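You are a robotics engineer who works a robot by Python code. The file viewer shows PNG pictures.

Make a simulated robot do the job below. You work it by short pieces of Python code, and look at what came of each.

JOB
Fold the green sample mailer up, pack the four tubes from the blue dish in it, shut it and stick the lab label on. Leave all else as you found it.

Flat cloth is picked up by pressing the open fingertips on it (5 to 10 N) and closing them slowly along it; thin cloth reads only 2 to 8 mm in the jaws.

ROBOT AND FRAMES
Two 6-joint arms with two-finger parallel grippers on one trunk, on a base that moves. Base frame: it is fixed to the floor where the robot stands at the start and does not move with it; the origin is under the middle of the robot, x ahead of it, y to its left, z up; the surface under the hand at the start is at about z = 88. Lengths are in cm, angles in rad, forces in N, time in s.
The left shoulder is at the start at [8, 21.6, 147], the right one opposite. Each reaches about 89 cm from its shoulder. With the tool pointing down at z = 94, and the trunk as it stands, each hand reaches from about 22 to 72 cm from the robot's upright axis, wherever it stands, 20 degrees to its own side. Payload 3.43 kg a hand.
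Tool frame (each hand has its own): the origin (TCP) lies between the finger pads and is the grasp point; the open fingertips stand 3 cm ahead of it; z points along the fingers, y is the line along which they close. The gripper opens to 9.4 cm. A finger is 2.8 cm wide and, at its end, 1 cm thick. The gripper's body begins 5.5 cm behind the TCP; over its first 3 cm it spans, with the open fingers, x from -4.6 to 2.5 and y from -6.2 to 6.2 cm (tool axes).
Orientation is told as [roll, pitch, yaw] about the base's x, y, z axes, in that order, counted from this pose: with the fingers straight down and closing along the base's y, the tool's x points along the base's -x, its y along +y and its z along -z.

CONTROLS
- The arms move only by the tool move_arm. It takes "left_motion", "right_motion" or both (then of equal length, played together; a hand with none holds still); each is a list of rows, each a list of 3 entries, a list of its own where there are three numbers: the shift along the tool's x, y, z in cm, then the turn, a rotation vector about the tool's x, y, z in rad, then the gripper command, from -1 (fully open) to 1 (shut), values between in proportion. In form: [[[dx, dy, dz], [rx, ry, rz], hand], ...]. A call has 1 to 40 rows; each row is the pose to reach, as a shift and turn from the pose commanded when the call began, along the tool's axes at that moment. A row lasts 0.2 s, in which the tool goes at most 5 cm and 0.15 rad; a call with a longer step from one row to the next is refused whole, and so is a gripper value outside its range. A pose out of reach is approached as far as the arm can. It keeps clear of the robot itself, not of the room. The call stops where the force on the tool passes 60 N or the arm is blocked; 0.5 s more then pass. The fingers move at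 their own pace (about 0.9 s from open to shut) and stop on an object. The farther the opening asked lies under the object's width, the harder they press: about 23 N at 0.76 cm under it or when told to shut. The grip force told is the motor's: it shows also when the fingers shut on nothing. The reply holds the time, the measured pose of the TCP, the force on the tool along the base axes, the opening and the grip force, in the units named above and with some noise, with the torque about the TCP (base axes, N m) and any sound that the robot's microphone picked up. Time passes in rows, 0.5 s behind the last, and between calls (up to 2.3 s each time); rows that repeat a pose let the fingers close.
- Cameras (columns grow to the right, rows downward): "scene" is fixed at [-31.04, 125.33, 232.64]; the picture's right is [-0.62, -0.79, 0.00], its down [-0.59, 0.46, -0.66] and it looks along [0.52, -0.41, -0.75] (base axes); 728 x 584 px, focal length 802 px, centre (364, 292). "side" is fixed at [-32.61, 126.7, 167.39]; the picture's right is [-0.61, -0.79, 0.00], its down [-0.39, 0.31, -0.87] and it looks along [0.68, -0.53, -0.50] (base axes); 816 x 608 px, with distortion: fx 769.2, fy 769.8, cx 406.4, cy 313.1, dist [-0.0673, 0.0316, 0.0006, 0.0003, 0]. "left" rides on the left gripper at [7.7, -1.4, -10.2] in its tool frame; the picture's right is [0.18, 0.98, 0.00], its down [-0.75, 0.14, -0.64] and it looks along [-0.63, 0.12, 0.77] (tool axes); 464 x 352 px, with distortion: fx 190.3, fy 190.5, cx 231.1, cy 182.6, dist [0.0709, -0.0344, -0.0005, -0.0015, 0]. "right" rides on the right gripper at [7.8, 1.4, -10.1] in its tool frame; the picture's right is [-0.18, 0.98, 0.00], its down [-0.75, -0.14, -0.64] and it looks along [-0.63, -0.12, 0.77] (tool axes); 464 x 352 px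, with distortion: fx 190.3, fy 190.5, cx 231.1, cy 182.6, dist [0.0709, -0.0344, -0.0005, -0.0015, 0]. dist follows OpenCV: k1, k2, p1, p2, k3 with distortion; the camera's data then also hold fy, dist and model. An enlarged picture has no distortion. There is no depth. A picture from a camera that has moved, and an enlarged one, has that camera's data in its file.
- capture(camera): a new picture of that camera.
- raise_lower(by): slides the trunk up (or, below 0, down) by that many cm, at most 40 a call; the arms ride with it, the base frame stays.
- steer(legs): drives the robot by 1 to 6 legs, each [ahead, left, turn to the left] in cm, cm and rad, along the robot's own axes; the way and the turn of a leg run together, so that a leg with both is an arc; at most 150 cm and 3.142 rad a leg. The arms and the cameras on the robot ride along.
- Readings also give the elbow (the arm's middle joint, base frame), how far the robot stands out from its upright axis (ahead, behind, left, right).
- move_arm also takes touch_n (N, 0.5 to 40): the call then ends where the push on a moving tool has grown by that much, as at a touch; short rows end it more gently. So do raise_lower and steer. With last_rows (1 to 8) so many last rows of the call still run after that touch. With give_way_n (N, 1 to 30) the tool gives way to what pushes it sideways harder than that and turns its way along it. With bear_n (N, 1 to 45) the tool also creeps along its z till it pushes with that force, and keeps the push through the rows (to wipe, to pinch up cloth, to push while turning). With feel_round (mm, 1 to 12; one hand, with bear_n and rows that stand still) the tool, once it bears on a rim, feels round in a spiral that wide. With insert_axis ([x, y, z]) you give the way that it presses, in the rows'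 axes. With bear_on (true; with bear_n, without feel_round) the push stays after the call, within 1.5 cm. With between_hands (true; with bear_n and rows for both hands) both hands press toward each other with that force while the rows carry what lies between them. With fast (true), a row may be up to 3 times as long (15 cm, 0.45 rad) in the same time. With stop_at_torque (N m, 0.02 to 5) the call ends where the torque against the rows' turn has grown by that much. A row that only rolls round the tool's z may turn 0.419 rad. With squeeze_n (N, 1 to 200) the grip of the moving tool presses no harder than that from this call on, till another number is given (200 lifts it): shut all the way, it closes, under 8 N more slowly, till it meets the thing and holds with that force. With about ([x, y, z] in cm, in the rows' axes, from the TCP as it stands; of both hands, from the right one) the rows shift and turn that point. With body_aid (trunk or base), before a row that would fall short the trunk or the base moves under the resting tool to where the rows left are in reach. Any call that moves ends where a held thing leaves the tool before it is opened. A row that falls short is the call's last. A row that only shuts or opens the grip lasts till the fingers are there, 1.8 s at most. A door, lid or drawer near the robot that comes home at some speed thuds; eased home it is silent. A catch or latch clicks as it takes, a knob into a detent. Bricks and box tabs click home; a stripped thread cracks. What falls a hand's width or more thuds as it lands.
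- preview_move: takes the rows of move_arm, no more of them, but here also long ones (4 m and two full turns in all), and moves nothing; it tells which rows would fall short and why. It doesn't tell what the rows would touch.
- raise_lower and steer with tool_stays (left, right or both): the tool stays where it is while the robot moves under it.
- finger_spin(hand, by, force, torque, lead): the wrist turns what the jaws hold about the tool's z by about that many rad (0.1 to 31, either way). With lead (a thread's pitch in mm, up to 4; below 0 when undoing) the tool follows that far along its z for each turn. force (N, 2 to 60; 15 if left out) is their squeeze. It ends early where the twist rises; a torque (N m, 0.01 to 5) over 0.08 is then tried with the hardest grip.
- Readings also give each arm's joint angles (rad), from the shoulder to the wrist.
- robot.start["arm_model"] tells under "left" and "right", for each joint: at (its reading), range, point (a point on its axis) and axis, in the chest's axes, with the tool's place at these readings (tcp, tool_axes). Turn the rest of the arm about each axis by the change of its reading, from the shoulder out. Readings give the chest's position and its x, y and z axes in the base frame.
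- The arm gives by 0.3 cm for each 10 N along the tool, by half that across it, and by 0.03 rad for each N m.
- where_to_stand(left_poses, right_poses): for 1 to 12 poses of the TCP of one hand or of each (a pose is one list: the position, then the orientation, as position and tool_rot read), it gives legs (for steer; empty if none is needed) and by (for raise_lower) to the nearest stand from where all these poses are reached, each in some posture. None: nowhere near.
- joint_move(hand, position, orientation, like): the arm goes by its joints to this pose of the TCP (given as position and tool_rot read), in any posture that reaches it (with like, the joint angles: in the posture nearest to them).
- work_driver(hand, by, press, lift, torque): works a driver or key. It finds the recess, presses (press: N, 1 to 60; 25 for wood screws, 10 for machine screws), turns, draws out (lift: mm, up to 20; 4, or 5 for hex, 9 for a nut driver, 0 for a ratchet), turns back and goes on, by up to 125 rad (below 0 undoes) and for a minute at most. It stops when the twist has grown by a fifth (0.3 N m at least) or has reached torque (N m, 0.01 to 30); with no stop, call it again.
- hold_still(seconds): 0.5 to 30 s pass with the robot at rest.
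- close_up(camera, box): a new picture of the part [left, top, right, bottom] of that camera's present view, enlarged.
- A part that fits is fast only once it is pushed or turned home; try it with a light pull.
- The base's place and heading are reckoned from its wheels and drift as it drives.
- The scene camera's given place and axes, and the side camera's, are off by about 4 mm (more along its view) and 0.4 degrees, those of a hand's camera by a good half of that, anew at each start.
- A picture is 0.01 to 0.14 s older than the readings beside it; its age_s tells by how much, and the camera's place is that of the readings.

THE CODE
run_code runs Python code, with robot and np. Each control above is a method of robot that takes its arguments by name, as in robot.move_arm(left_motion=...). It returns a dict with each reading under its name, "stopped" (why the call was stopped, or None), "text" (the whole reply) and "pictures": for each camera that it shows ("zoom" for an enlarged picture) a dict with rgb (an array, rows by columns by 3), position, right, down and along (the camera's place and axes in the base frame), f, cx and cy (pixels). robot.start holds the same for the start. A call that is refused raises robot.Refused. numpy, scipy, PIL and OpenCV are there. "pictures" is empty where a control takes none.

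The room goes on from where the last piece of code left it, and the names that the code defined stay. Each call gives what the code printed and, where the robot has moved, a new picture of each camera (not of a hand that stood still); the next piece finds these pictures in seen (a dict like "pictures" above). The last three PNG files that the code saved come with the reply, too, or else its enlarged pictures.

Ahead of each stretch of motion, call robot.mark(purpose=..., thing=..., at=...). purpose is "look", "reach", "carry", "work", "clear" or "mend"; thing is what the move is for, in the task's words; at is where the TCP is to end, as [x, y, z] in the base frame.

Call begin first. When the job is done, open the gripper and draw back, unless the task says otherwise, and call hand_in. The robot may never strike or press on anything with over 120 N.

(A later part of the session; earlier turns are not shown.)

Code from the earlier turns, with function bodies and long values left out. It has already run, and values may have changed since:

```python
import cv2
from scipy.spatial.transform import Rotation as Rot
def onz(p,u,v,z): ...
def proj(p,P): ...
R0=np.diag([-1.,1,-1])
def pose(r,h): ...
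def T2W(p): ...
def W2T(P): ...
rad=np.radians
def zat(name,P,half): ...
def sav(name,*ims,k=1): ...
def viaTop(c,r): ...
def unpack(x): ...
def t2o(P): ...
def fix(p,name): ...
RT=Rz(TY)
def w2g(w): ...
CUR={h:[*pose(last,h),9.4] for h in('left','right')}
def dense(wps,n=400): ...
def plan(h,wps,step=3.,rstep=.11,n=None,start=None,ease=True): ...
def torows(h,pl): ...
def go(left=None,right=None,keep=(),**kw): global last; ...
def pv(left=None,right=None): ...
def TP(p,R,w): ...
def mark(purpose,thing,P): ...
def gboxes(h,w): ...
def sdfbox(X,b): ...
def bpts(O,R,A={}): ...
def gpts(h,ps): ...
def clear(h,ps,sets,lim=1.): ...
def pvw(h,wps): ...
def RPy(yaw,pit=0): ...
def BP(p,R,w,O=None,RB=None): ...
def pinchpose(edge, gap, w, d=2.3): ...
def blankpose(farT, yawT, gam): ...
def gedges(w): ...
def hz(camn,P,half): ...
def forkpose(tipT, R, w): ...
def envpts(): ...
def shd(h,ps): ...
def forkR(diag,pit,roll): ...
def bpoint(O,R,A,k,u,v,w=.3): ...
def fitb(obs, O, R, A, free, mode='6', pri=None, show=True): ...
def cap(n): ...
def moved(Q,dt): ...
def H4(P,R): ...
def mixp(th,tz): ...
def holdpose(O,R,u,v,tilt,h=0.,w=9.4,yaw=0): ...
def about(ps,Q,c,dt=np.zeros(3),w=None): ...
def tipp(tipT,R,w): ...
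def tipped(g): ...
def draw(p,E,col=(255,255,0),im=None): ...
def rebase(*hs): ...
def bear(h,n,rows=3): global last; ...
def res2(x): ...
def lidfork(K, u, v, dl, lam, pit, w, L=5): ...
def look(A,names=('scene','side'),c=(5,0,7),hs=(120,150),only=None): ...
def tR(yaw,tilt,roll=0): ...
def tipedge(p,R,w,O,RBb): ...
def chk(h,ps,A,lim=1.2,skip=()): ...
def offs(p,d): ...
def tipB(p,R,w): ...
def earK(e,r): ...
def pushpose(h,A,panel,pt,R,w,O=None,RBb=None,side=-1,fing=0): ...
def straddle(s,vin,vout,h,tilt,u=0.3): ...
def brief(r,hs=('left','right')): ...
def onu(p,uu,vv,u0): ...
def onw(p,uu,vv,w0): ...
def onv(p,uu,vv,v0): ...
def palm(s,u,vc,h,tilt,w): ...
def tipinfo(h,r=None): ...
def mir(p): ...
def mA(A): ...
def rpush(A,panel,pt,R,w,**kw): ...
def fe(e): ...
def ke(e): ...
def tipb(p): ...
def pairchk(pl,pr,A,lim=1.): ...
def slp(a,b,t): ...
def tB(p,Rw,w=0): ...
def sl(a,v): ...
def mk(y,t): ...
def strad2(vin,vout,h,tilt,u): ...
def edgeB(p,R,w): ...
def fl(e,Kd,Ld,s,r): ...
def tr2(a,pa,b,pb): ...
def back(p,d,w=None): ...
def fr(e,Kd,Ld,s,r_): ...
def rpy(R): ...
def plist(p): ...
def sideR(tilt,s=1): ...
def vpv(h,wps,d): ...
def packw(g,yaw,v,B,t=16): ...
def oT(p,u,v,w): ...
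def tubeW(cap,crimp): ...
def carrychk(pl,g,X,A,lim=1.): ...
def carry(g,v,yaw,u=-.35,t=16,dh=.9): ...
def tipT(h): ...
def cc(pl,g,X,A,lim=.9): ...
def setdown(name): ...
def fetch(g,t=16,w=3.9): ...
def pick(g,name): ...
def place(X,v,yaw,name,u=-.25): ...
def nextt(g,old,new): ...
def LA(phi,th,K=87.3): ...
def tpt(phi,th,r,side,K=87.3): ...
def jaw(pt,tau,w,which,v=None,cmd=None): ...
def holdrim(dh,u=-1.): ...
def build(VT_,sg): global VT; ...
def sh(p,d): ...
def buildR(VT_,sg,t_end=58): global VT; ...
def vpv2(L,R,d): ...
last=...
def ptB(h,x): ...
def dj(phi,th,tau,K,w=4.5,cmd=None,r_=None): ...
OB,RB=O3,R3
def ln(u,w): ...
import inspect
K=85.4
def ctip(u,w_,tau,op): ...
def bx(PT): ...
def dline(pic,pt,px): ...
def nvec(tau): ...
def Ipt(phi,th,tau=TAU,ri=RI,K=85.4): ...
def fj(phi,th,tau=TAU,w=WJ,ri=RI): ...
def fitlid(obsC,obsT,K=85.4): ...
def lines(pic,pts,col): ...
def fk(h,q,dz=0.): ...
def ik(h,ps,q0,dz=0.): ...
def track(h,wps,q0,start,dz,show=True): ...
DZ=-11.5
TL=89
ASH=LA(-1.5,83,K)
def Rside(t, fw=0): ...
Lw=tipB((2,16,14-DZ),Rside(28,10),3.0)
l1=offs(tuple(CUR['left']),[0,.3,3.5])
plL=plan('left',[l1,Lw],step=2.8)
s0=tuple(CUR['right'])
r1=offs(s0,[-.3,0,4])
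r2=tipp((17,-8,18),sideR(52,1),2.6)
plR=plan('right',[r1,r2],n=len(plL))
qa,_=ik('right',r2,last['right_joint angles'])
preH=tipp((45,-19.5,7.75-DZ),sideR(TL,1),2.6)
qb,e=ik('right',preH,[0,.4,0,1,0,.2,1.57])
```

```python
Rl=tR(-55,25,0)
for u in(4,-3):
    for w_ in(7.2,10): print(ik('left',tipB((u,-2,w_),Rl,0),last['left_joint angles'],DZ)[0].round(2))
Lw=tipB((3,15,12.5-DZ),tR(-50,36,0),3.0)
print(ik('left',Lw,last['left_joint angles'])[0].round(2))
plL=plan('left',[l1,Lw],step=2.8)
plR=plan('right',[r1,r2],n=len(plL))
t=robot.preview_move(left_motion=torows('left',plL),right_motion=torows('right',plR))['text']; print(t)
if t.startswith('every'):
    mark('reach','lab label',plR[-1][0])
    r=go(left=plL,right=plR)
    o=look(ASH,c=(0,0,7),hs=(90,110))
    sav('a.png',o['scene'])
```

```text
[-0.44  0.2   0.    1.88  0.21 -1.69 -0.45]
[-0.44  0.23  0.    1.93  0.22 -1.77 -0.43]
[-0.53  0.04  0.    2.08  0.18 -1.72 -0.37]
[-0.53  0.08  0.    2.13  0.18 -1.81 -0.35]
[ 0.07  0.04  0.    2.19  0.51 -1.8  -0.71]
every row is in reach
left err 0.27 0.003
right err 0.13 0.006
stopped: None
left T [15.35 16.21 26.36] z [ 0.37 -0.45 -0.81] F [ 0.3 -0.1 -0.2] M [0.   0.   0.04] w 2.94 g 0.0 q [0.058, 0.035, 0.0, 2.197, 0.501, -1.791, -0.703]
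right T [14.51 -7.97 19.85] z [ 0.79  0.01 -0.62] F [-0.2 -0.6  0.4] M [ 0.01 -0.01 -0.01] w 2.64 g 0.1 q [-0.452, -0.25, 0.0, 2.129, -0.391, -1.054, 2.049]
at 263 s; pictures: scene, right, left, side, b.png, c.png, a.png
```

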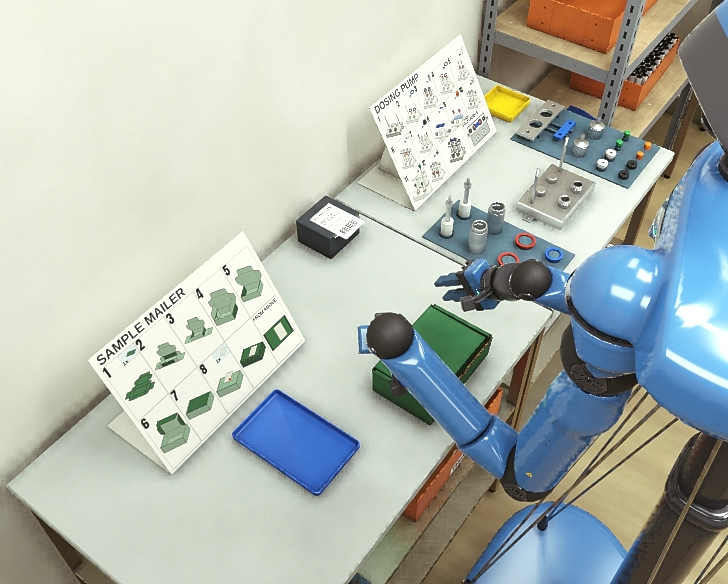

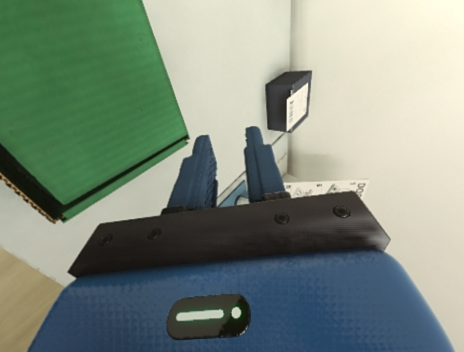

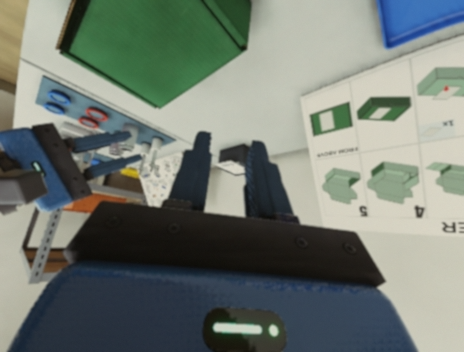

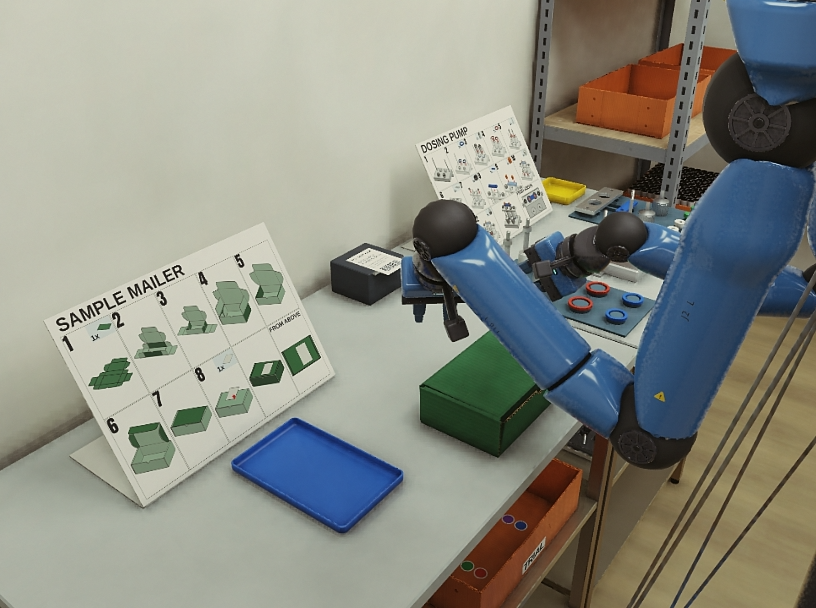

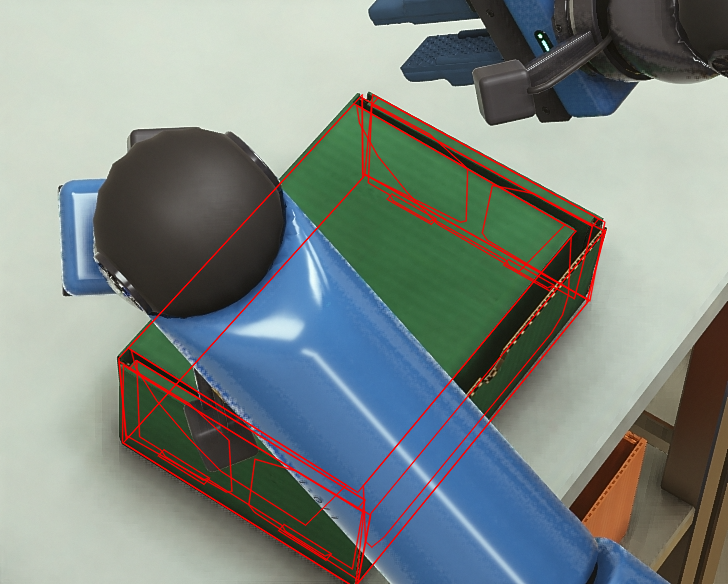

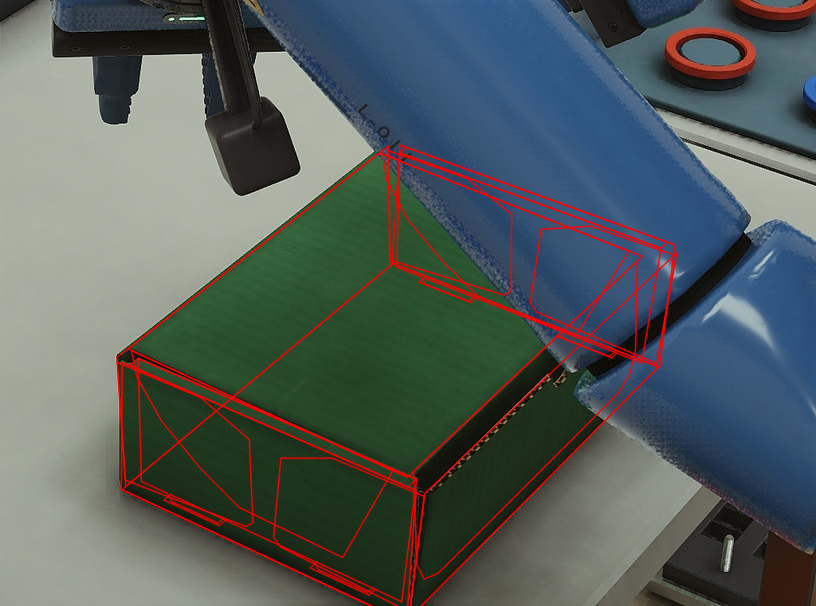

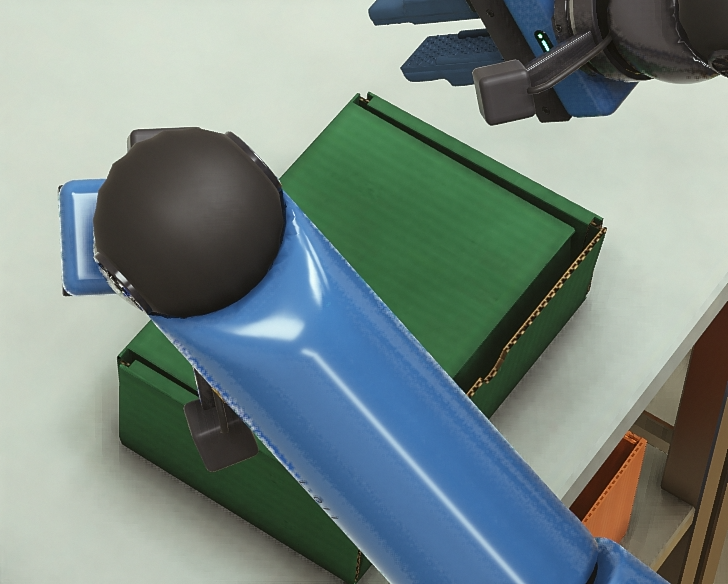

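```python
rpy=Rot.from_matrix(preH[1]@R0.T).as_euler('xyz')
fake={'right_position':list(preH[0]),'right_tool_rot':list(rpy)}
print(rpy,np.abs(pose(fake,'right')[1]-preH[1]).max())
assert np.abs(pose(fake,'right')[1]-preH[1]).max()<1e-6
mark('reach','lab label',preH[0])
r=robot.joint_move(hand='right',position=[float(x) for x in preH[0]],orientation=[float(x) for x in rpy],like=[float(x) for x in qb]); last=r; brief(r); rebase('right')
print(r['chest position'],r['trunk travel left (down, up)'] if 'trunk travel left (down, up)' in r else '')
```

```text
[ 1.55334303  0.         -1.29898274] 3.3306690738754696e-16
stopped: None
left T [15.37 16.21 26.34] z [ 0.38 -0.45 -0.81] F [-0.2 -1.2  0.5] M [0.02 0.02 0.  ] w 2.94 g 0.1 q [0.058, 0.035, 0.0, 2.197, 0.501, -1.789, -0.703]
right T [ 41.96 -19.53  19.4 ] z [ 1.   -0.   -0.02] F [-0.5  0.  -0.6] M [-0.01 -0.02 -0.03] w 2.64 g 0.1 q [-0.003, 0.361, 0.0, 1.002, -0.045, 0.19, 1.616]
[-2.66, 39.05, 150.31] [-83.5, 0.5]
at 265 s; pictures: scene, right, side
```

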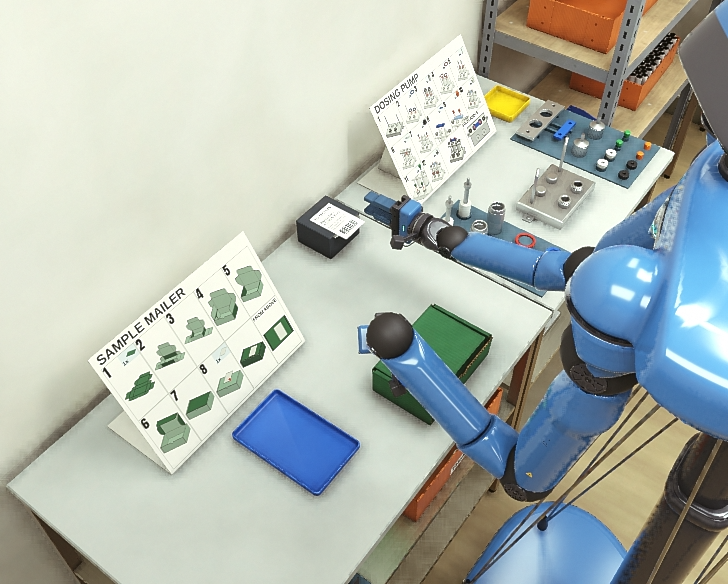

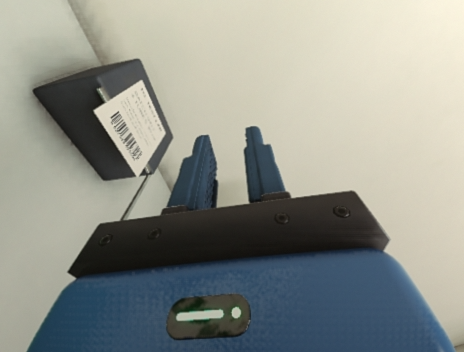

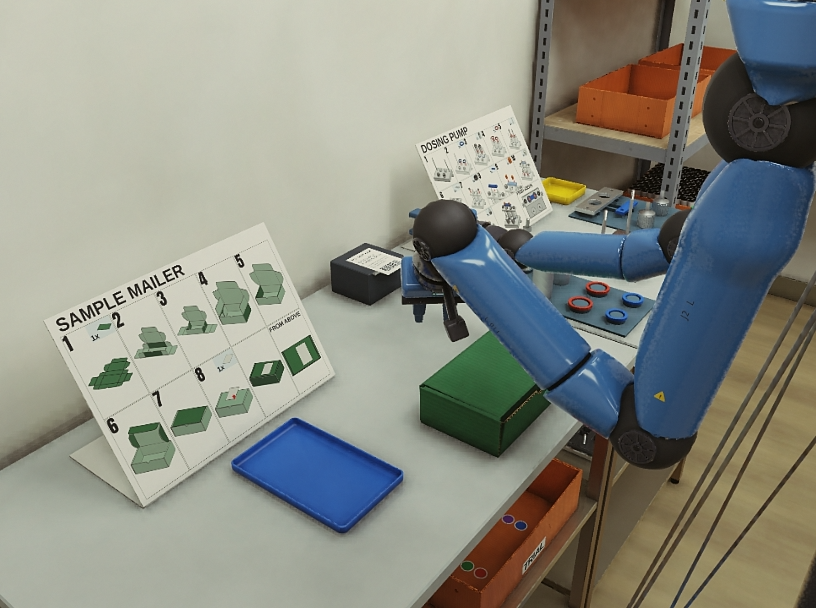

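```python
zh1=fix(robot.close_up(camera='right',box=[70,70,210,190])['pictures']['zoom'],'right')
P=sh(tuple(CUR['right']),np.array([0,0,DZ]))
print(chk('right',P,ASH,lim=3),chk('left',sh(tuple(CUR['left']),np.array([0,0,DZ])),ASH,lim=3))
mark('reach','lab label',P[0])
r=robot.raise_lower(by=DZ); last=r; brief(r); rebase('left','right'); chest=np.array(r['chest position'])
zh2=fix(robot.close_up(camera='right',box=[150,50,310,190])['pictures']['zoom'],'right')
sav('a.png',zh1,zh2,k=2)
sav('b.png',zat('scene',T2W(np.array([50,-19.5,6.])),60))
```

```text
[] []
stopped: None
left T [15.31 16.2  14.86] z [ 0.37 -0.45 -0.81] F [0.2 0.1 0.2] M [0.03 0.02 0.04] w 2.94 g 0.0 q [0.058, 0.037, 0.0, 2.197, 0.501, -1.792, -0.703]
right T [ 41.94 -19.48   7.81] z [ 1.   -0.   -0.02] F [0.2 0.2 0. ] M [-0.   -0.04  0.01] w 2.64 g 0.0 q [-0.003, 0.361, 0.0, 1.004, -0.047, 0.187, 1.618]
at 267 s; pictures: scene, right, left, side, a.png, b.png
```

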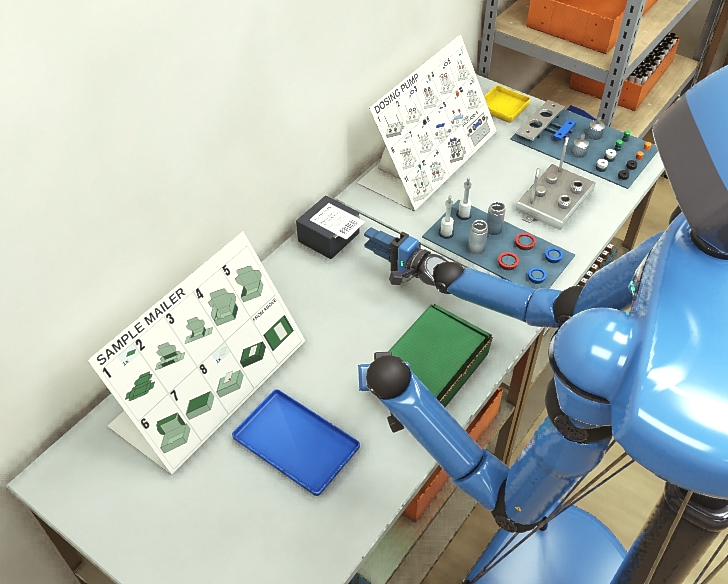

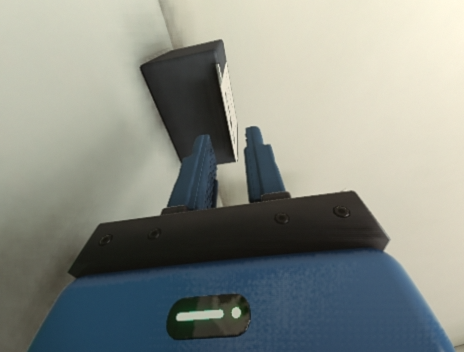

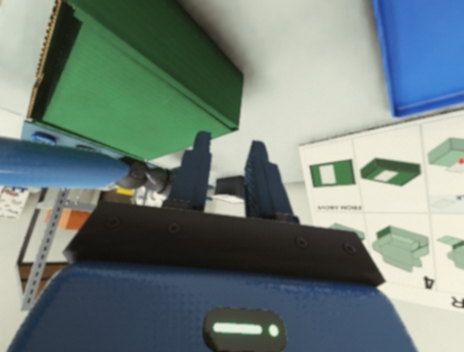

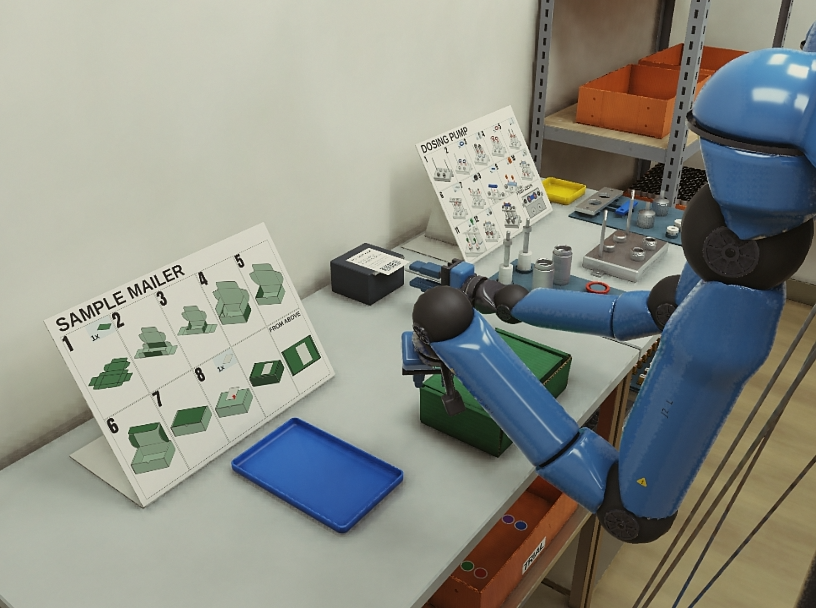

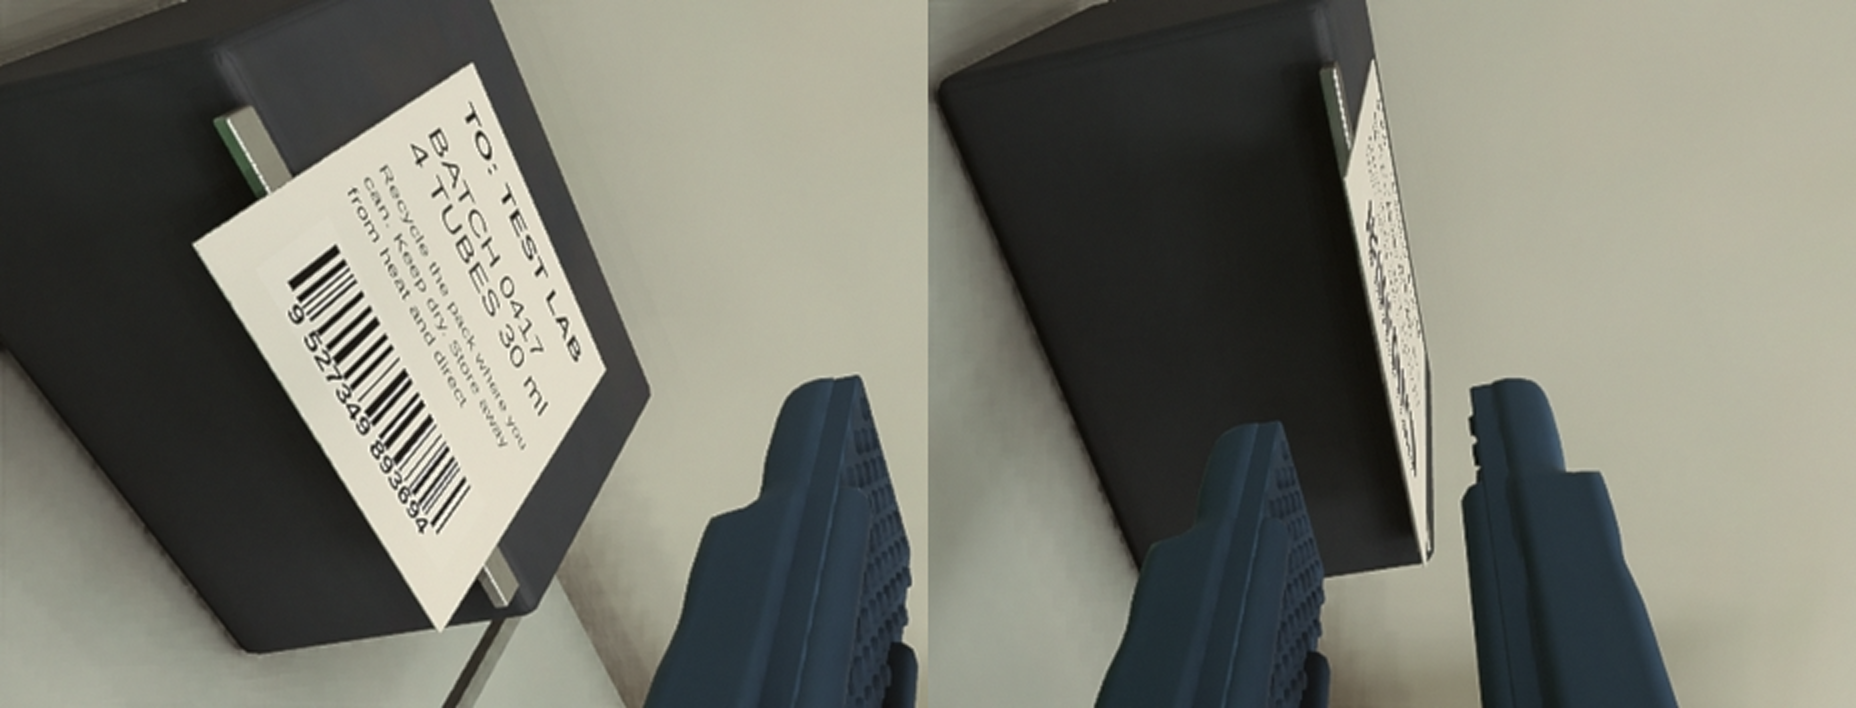

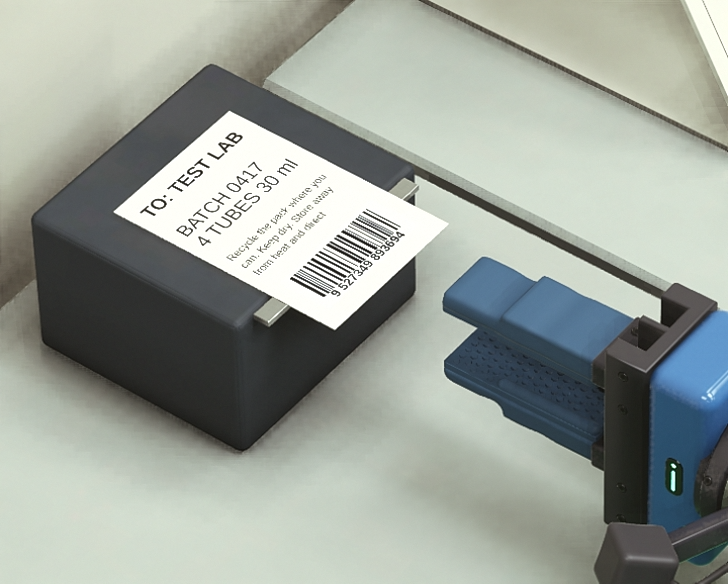

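```python
f1=lambda x,y:((x+.5)/2-.5,(y+.5)/2-.5); f2=lambda x,y:((x-928+.5)/2-.5,(y+.5)/2-.5)
LC=[]
for nm,a,b in(('FL',(192,244),(1345,179)),('FR',(440,632),(1425,564)),('BL',(473,63),(1374,58)),('BR',(606,370),(1425,352)),('barL',(226,116),(1331,67))):
    p=tr2(zh1,f1(*a),zh2,f2(*b)); print(nm,p); LC.append(p)
LC=np.array(LC); print(LC[:4].mean(0))
print(tipT('right'))
```

```text
FL [ 48.96 -16.22   7.61]
FR [ 48.95 -23.81   7.65]
BL [ 60.47 -16.33   7.67]
BR [ 60.42 -23.99   7.68]
barL [ 51.53 -15.05   7.48]
[ 54.7    -20.0875   7.6525]
[ 44.94 -19.48   7.75]
at 267 s; pictures: none, as the robot has not moved
```

```python
g=tipp((50.75,-19.9,7.63),sideR(89.7,1),2.6)
pl=plan('right',[g],step=1.6)
pv(right=pl)
mark('reach','lab label',g[0])
pl2=pl+[pl[-1],(g[0],g[1],0.)]
r=go(right=pl2,squeeze_n=15)
print(tipT('right'))
zh3=fix(robot.close_up(camera='right',box=[150,30,330,190])['pictures']['zoom'],'right')
sav('a.png',zh3,k=2)
zs3=zat('scene',T2W(np.array([52,-19.5,6.])),55); zd3=zat('side',T2W(np.array([52,-19.5,6.])),62); sav('b.png',zs3); sav('c.png',zd3)
```

```text
6 rows: every row is in reach
right err 0.13 0.005
stopped: None
left T [15.34 16.31 14.88] z [ 0.38 -0.45 -0.81] F [0.7 0.4 0.5] M [-0.01  0.01 -0.01] w 2.94 g 0.0 q [0.058, 0.035, 0.0, 2.197, 0.501, -1.791, -0.703]
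right T [ 47.83 -19.8    7.69] z [ 1.  0. -0.] F [ 0.4 -0.4 -0.6] M [-0.    0.03 -0.04] w 0.06 g 0.0 q [0.002, 0.677, 0.0, 0.435, -0.03, 0.459, 1.6]
  > left_mean force: [0.05, -0.16, 0.0]
  > right_mean force: [-0.21, -0.11, -0.19]
[ 50.83 -19.8    7.68]
at 270 s; pictures: scene, right, side, a.png, b.png, c.png
```

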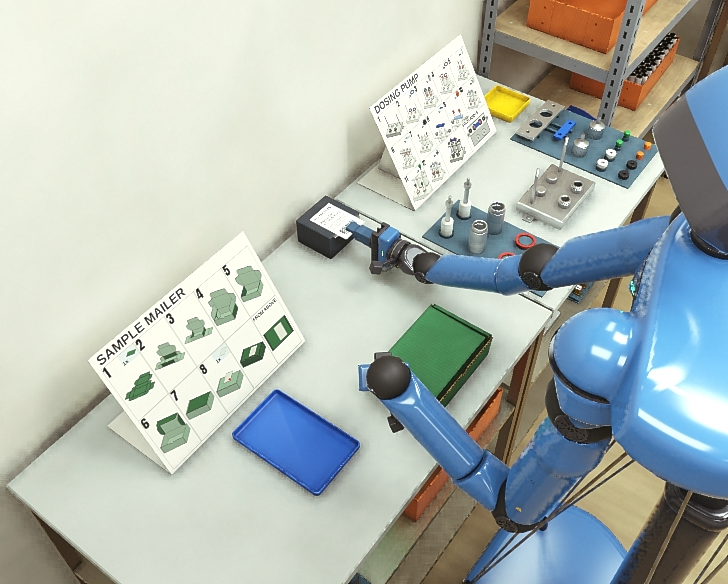

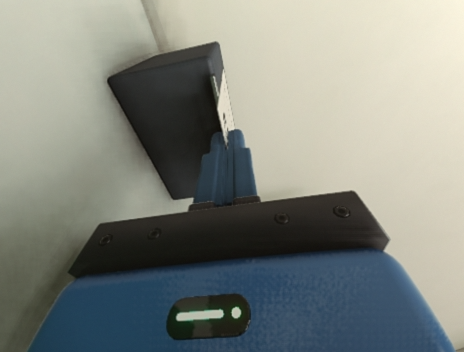

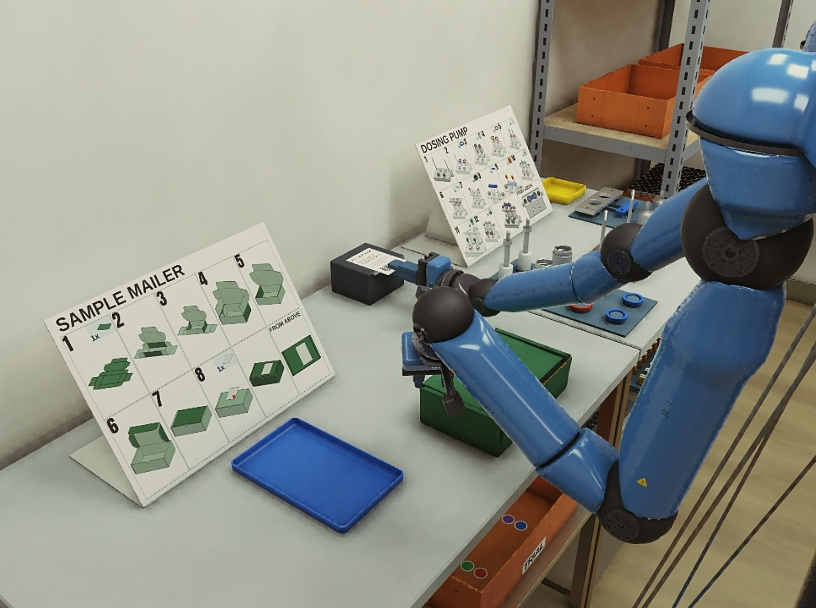

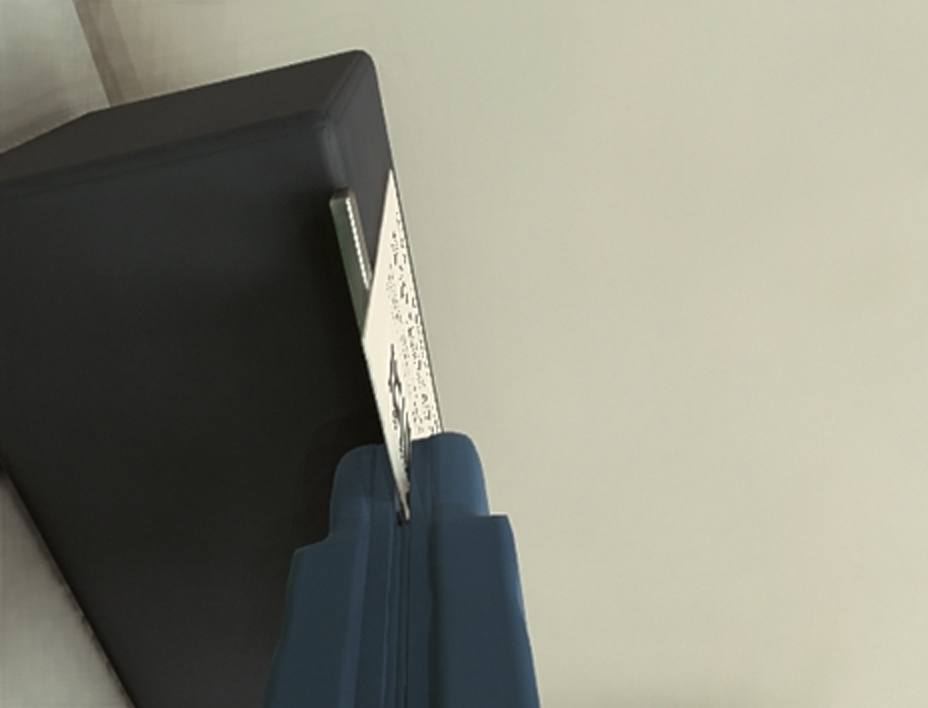

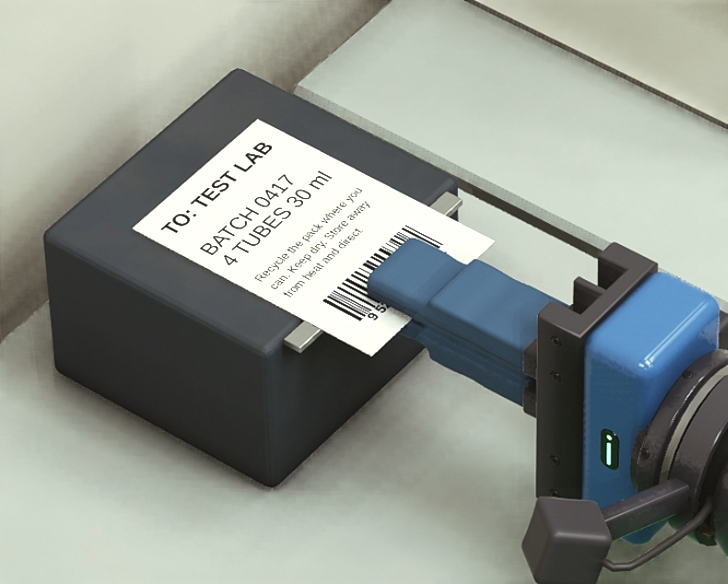

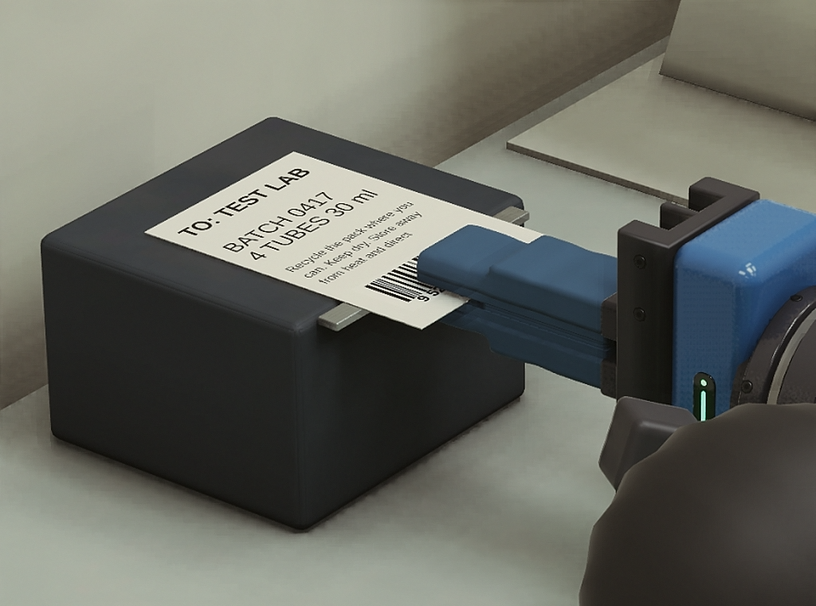

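```python
c=robot.capture(camera='right'); print(c['text']); print([k for k in c if k!='pictures'])
```

```text
taken
['stopped', 'text', 'taken']
at 270 s; pictures: none, as the robot has not moved
```

```python
c0=tuple(CUR['right'])
w1=tipp((48.3,-19.6,9.2),sideR(90.5,1),0.)
pl=[c0]+plan('right',[w1],n=6)
mark('carry','lab label',w1[0])
r=go(right=pl,touch_n=8)
print(tipT('right'))
zh3=fix(robot.close_up(camera='right',box=[150,30,330,190])['pictures']['zoom'],'right')
sav('a.png',zh3,k=2)
zs4=zat('scene',T2W(np.array([52,-19.5,6.])),55); zd4=zat('side',T2W(np.array([52,-19.5,6.])),62); sav('b.png',zs4); sav('c.png',zd4)
```

```text
right err 0.1 0.002
stopped: None
left T [15.36 16.3  14.87] z [ 0.37 -0.45 -0.81] F [-0.4 -0.3  0.3] M [ 0.    0.01 -0.03] w 2.94 g 0.0 q [0.058, 0.035, 0.0, 2.197, 0.501, -1.791, -0.703]
right T [ 45.35 -19.55   9.1 ] z [ 1.   -0.    0.01] F [-1.5  0.2  1.1] M [ 0.01 -0.   -0.03] w 0.06 g 0.1 q [-0.002, 0.482, 0.0, 0.834, -0.04, 0.264, 1.611]
[ 48.35 -19.55   9.12]
at 272 s; pictures: scene, right, side, a.png, b.png, c.png
```

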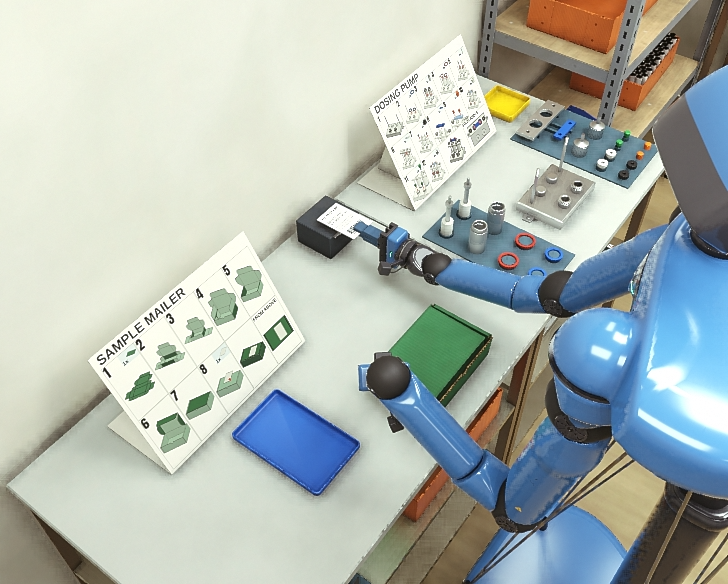

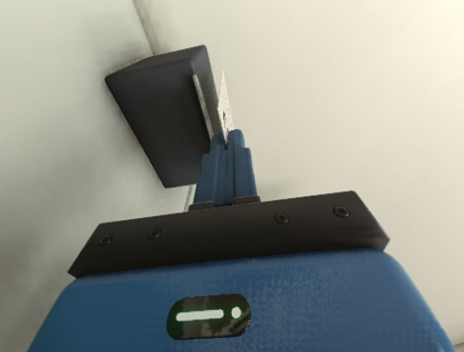

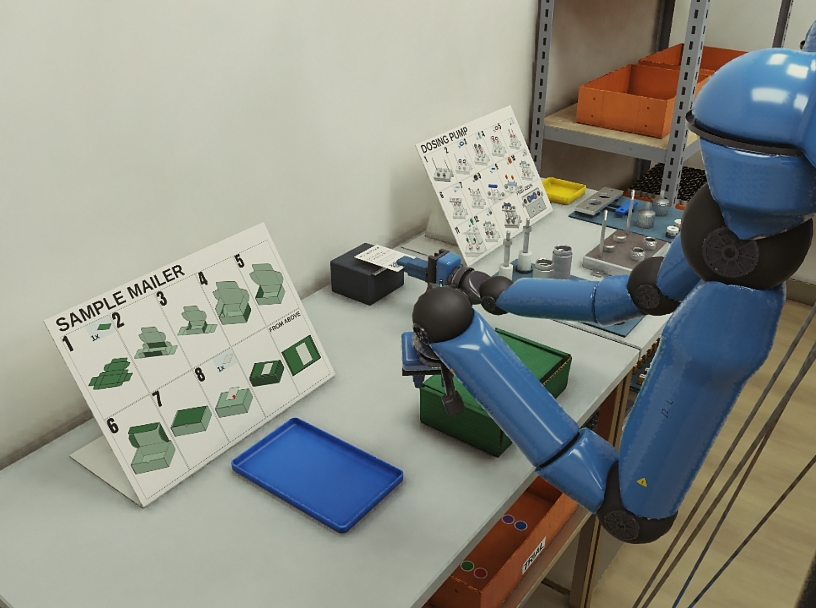

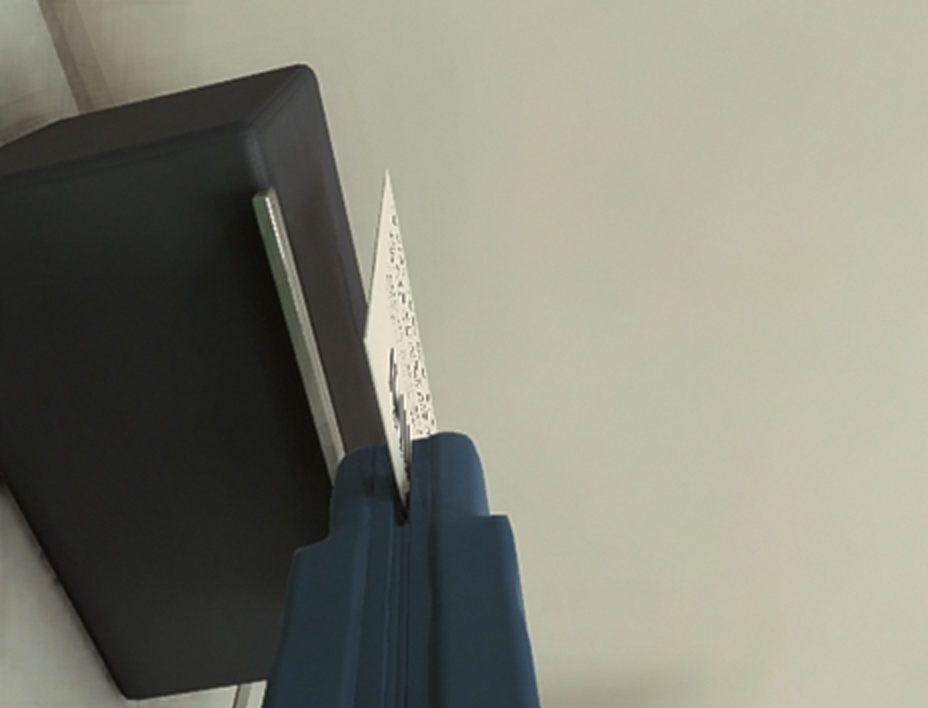

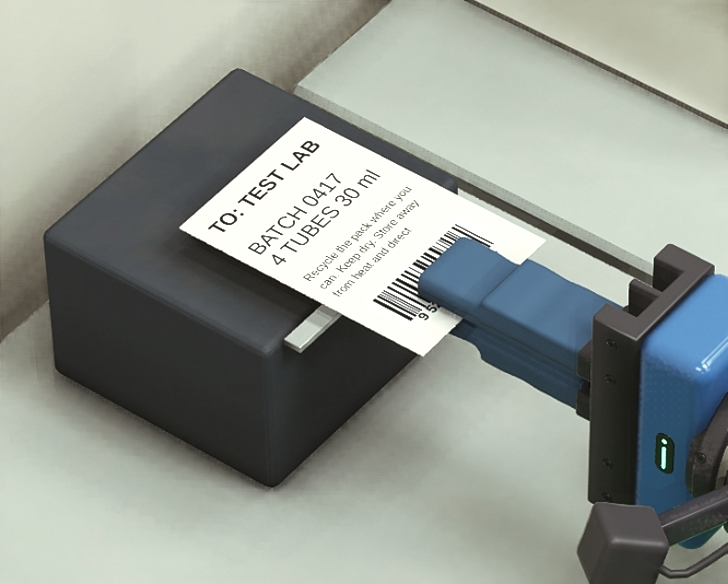

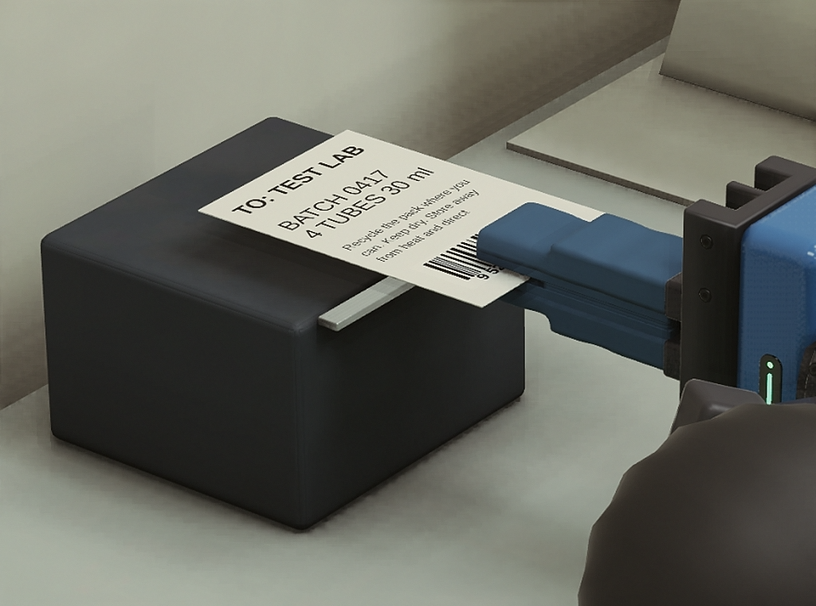

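```python
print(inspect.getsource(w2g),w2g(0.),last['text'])
P,R=pose(last,'right')
def intool(PT): return (R.T@(T2W(np.array(PT))-P)).round(2)
for nm,a,b in(('FL',(423,356),(483,307)),('BL',(179,228),(198,210)),('BR',(305,117),(347,130))):
    p=tr2(zs4,a,zd4,b); print(nm,p,intool(p))
print('FR',onz(zs4,546,241,T2W(np.array([0,0,9.1]))[2]))
# fingertip, for the fixed cameras' bias
pts=[P+R@np.array([x,y,z]) for x,y,z in((1.38,1.03,3),(-1.38,1.03,3),(1.38,0,3),(1.38,1.03,.4),(1.38,-1.03,.4))]
im=zs4['rgb'].copy(); im2=zd4['rgb'].copy()
for p in pts:
    cv2.circle(im,tuple(int(round(x)) for x in proj(zs4,p)),2,(255,0,0),-1); cv2.circle(im2,tuple(int(round(x)) for x in proj(zd4,p)),2,(255,0,0),-1)
sav('a.png',im[180:420,340:620],im2[140:380,400:680],k=3)
```

```text
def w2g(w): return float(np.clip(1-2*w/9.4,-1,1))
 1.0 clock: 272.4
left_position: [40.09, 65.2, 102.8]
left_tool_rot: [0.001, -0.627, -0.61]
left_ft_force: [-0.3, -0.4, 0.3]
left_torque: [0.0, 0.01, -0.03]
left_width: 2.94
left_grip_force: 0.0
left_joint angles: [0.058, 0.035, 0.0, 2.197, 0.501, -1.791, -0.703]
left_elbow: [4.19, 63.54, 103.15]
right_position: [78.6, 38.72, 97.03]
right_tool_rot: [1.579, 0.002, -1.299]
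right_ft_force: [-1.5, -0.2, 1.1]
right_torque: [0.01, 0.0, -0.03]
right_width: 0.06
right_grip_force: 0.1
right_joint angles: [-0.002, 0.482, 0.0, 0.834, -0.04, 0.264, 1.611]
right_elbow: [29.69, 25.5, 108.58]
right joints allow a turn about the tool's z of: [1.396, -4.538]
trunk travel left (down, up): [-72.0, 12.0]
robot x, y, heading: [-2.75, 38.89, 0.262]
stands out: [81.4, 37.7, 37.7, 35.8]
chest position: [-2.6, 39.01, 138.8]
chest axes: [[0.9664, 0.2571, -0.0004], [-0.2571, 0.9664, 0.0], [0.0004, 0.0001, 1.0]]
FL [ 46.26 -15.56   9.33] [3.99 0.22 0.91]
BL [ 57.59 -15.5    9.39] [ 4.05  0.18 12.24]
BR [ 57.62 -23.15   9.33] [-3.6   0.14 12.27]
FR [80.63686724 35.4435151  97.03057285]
at 272 s; pictures: a.png
```

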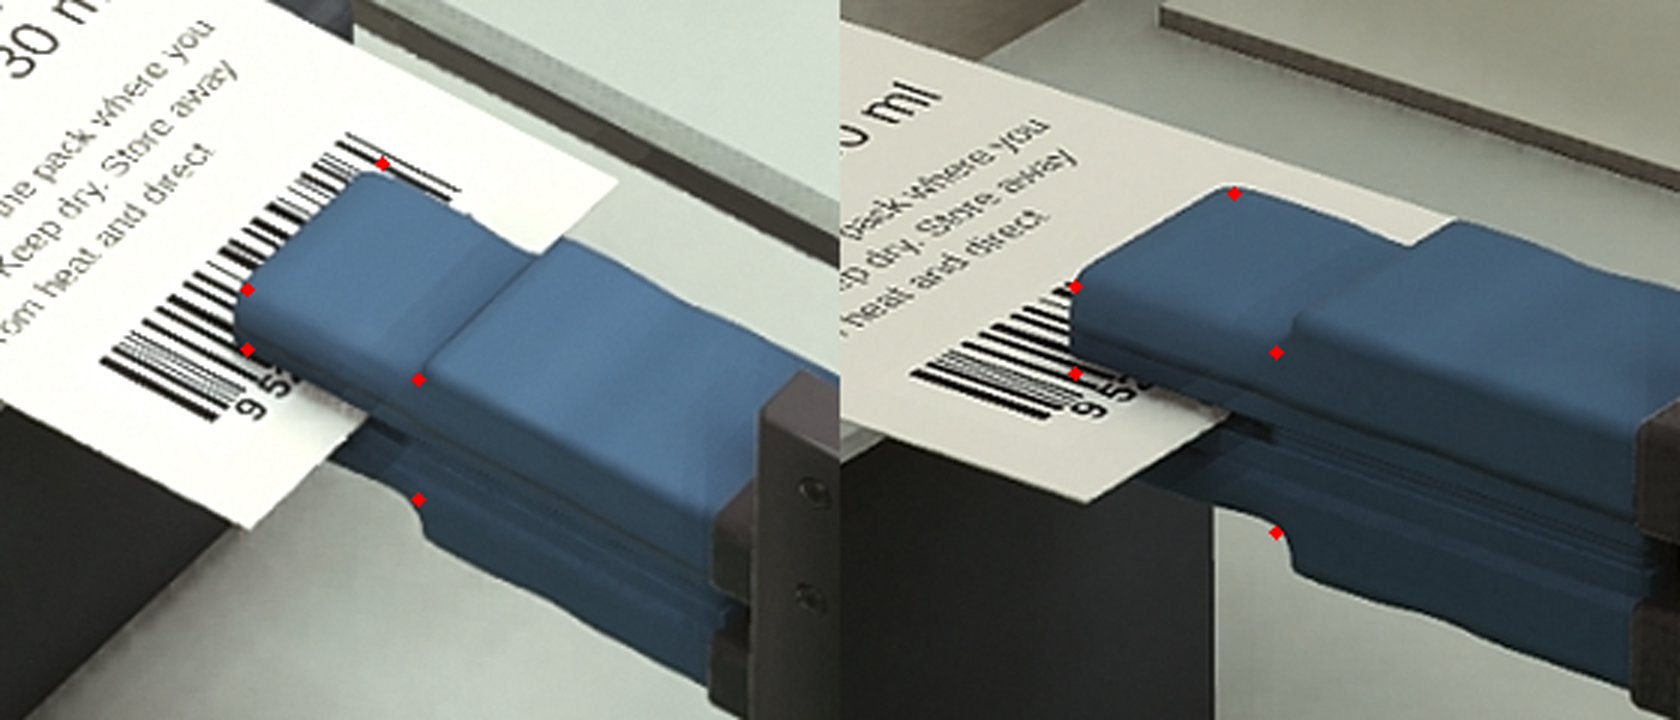

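```python
LT=np.array([0.12,0,6.62]); LCEN=np.array([0.55,-1.95]); DEL=8.
def lidw(u): return 7.19-(8-u)*.026
def labpose(dh,de=DEL,du=0,dv=0,op=0.):
    R=sideR(90-de,1); far=np.array([LCEN[0]+5.72+du,LCEN[1]+dv,lidw(6.27)+.03+dh])
    return (OB+RB@(far-R@np.array([LT[0],0,12.32])),RB@R,op)
hov=labpose(1.0)
wps=[tipp((43,-16,12.8),sideR(93,1),0),tipp((33,-9.5,15.2),sideR(92,1),0),tipp((21,-4.2,15),sideR(86,1),0),tipp((12,-2.3,13),sideR(83,1),0),hov]
pl=plan('right',wps,step=2.6)
q=np.array(last['right_joint angles'])
for p in pl:
    qn,e=ik('right',p,q); pts=fk('right',qn)[2]; fa=np.linspace(pts[3],pts[5],12); fb=(fa-OB)@RB
    dd=np.linalg.norm(np.maximum(np.abs(fb-[0,0,3.65])-[8,11.6,3.65],0),axis=1).min()
    print(tipb(p),chk('right',p,ASH,lim=2.),qn.round(2)[4:],round(np.abs(qn-q).max(),2),round(dd,1)); q=qn
pv(right=pl)
print(chk('right',labpose(0),ASH,lim=2.),tipb(labpose(0)))
```

```text
[ 34.5 -18.7   9.9] [] [0.01 0.23 1.56] 0.09 8.1
[ 32.7 -17.6  11.3] [] [0.16 0.18 1.41] 0.15 7.0
[ 30.9 -16.3  12.4] ['K/wrist:1.4', 'Ker/wrist:1.4', 'Or/wrist:1.1', 'Sr/wrist:1.1', 'Ir/wrist:1.7'] [0.42 0.14 1.15] 0.26 6.4
[ 28.9 -15.1  13.2] ['K/wrist:1.1', 'L/wrist:1.4', 'Ker/wrist:1.1', 'Dr/wrist:1.4', 'Or/wrist:0.7', 'Sr/wrist:0.7', 'Ir/wrist:0.9'] [0.85 0.12 0.72] 0.43 6.0
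[ 26.9 -13.7  13.9] ['L/wrist:1.8', 'Ker/wrist:1.9', 'Dr/wrist:1.8', 'Or/wrist:1.4', 'Sr/wrist:1.4', 'Ir/wrist:1.4'] [1.31 0.13 0.25] 0.46 5.9
[ 25.  -12.4  14.5] [] [ 1.6   0.17 -0.04] 0.29 6.2
[ 22.9 -11.   14.9] [] [ 1.75  0.21 -0.19] 0.15 6.6
[20.8 -9.8 15.2] [] [ 1.81  0.26 -0.26] 0.07 7.0
[18.5 -8.7 15.2] [] [ 1.84  0.31 -0.29] 0.06 7.2
[16.3 -7.6 15.2] [] [ 1.88  0.37 -0.33] 0.06 7.6
[14.1 -6.5 15.1] [] [ 1.91  0.44 -0.37] 0.07 8.2
[11.8 -5.5 15.1] [] [ 1.94  0.51 -0.4 ] 0.07 9.4
[ 9.5 -4.7 15. ] [] [ 1.95  0.58 -0.41] 0.07 10.9
[ 7.1 -4.  15. ] [] [ 1.93  0.65 -0.4 ] 0.07 12.6
[ 4.7 -3.5 14.7] [] [ 1.91  0.72 -0.37] 0.07 14.3
[ 2.3 -3.  14.2] [] [ 1.87  0.79 -0.32] 0.08 16.1
[-0.1 -2.6 13.5] [] [ 1.83  0.87 -0.27] 0.09 17.8
[-2.  -2.3 12. ] [] [ 1.79  0.95 -0.2 ] 0.08 18.9
[-2.7 -2.1 10.3] [] [ 1.76  0.98 -0.14] 0.06 19.0
[-3.  -2.1  9.5] ['F/finM:1.5', 'L/finM:1.5', 'T/finM:1.6'] [ 1.75  0.99 -0.11] 0.03 19.0
20 rows: every row is in reach
['F/finM:0.5', 'L/finM:0.5', 'T/finM:0.6'] [-3.  -2.1  8.5]
at 272 s; pictures: scene, side
```

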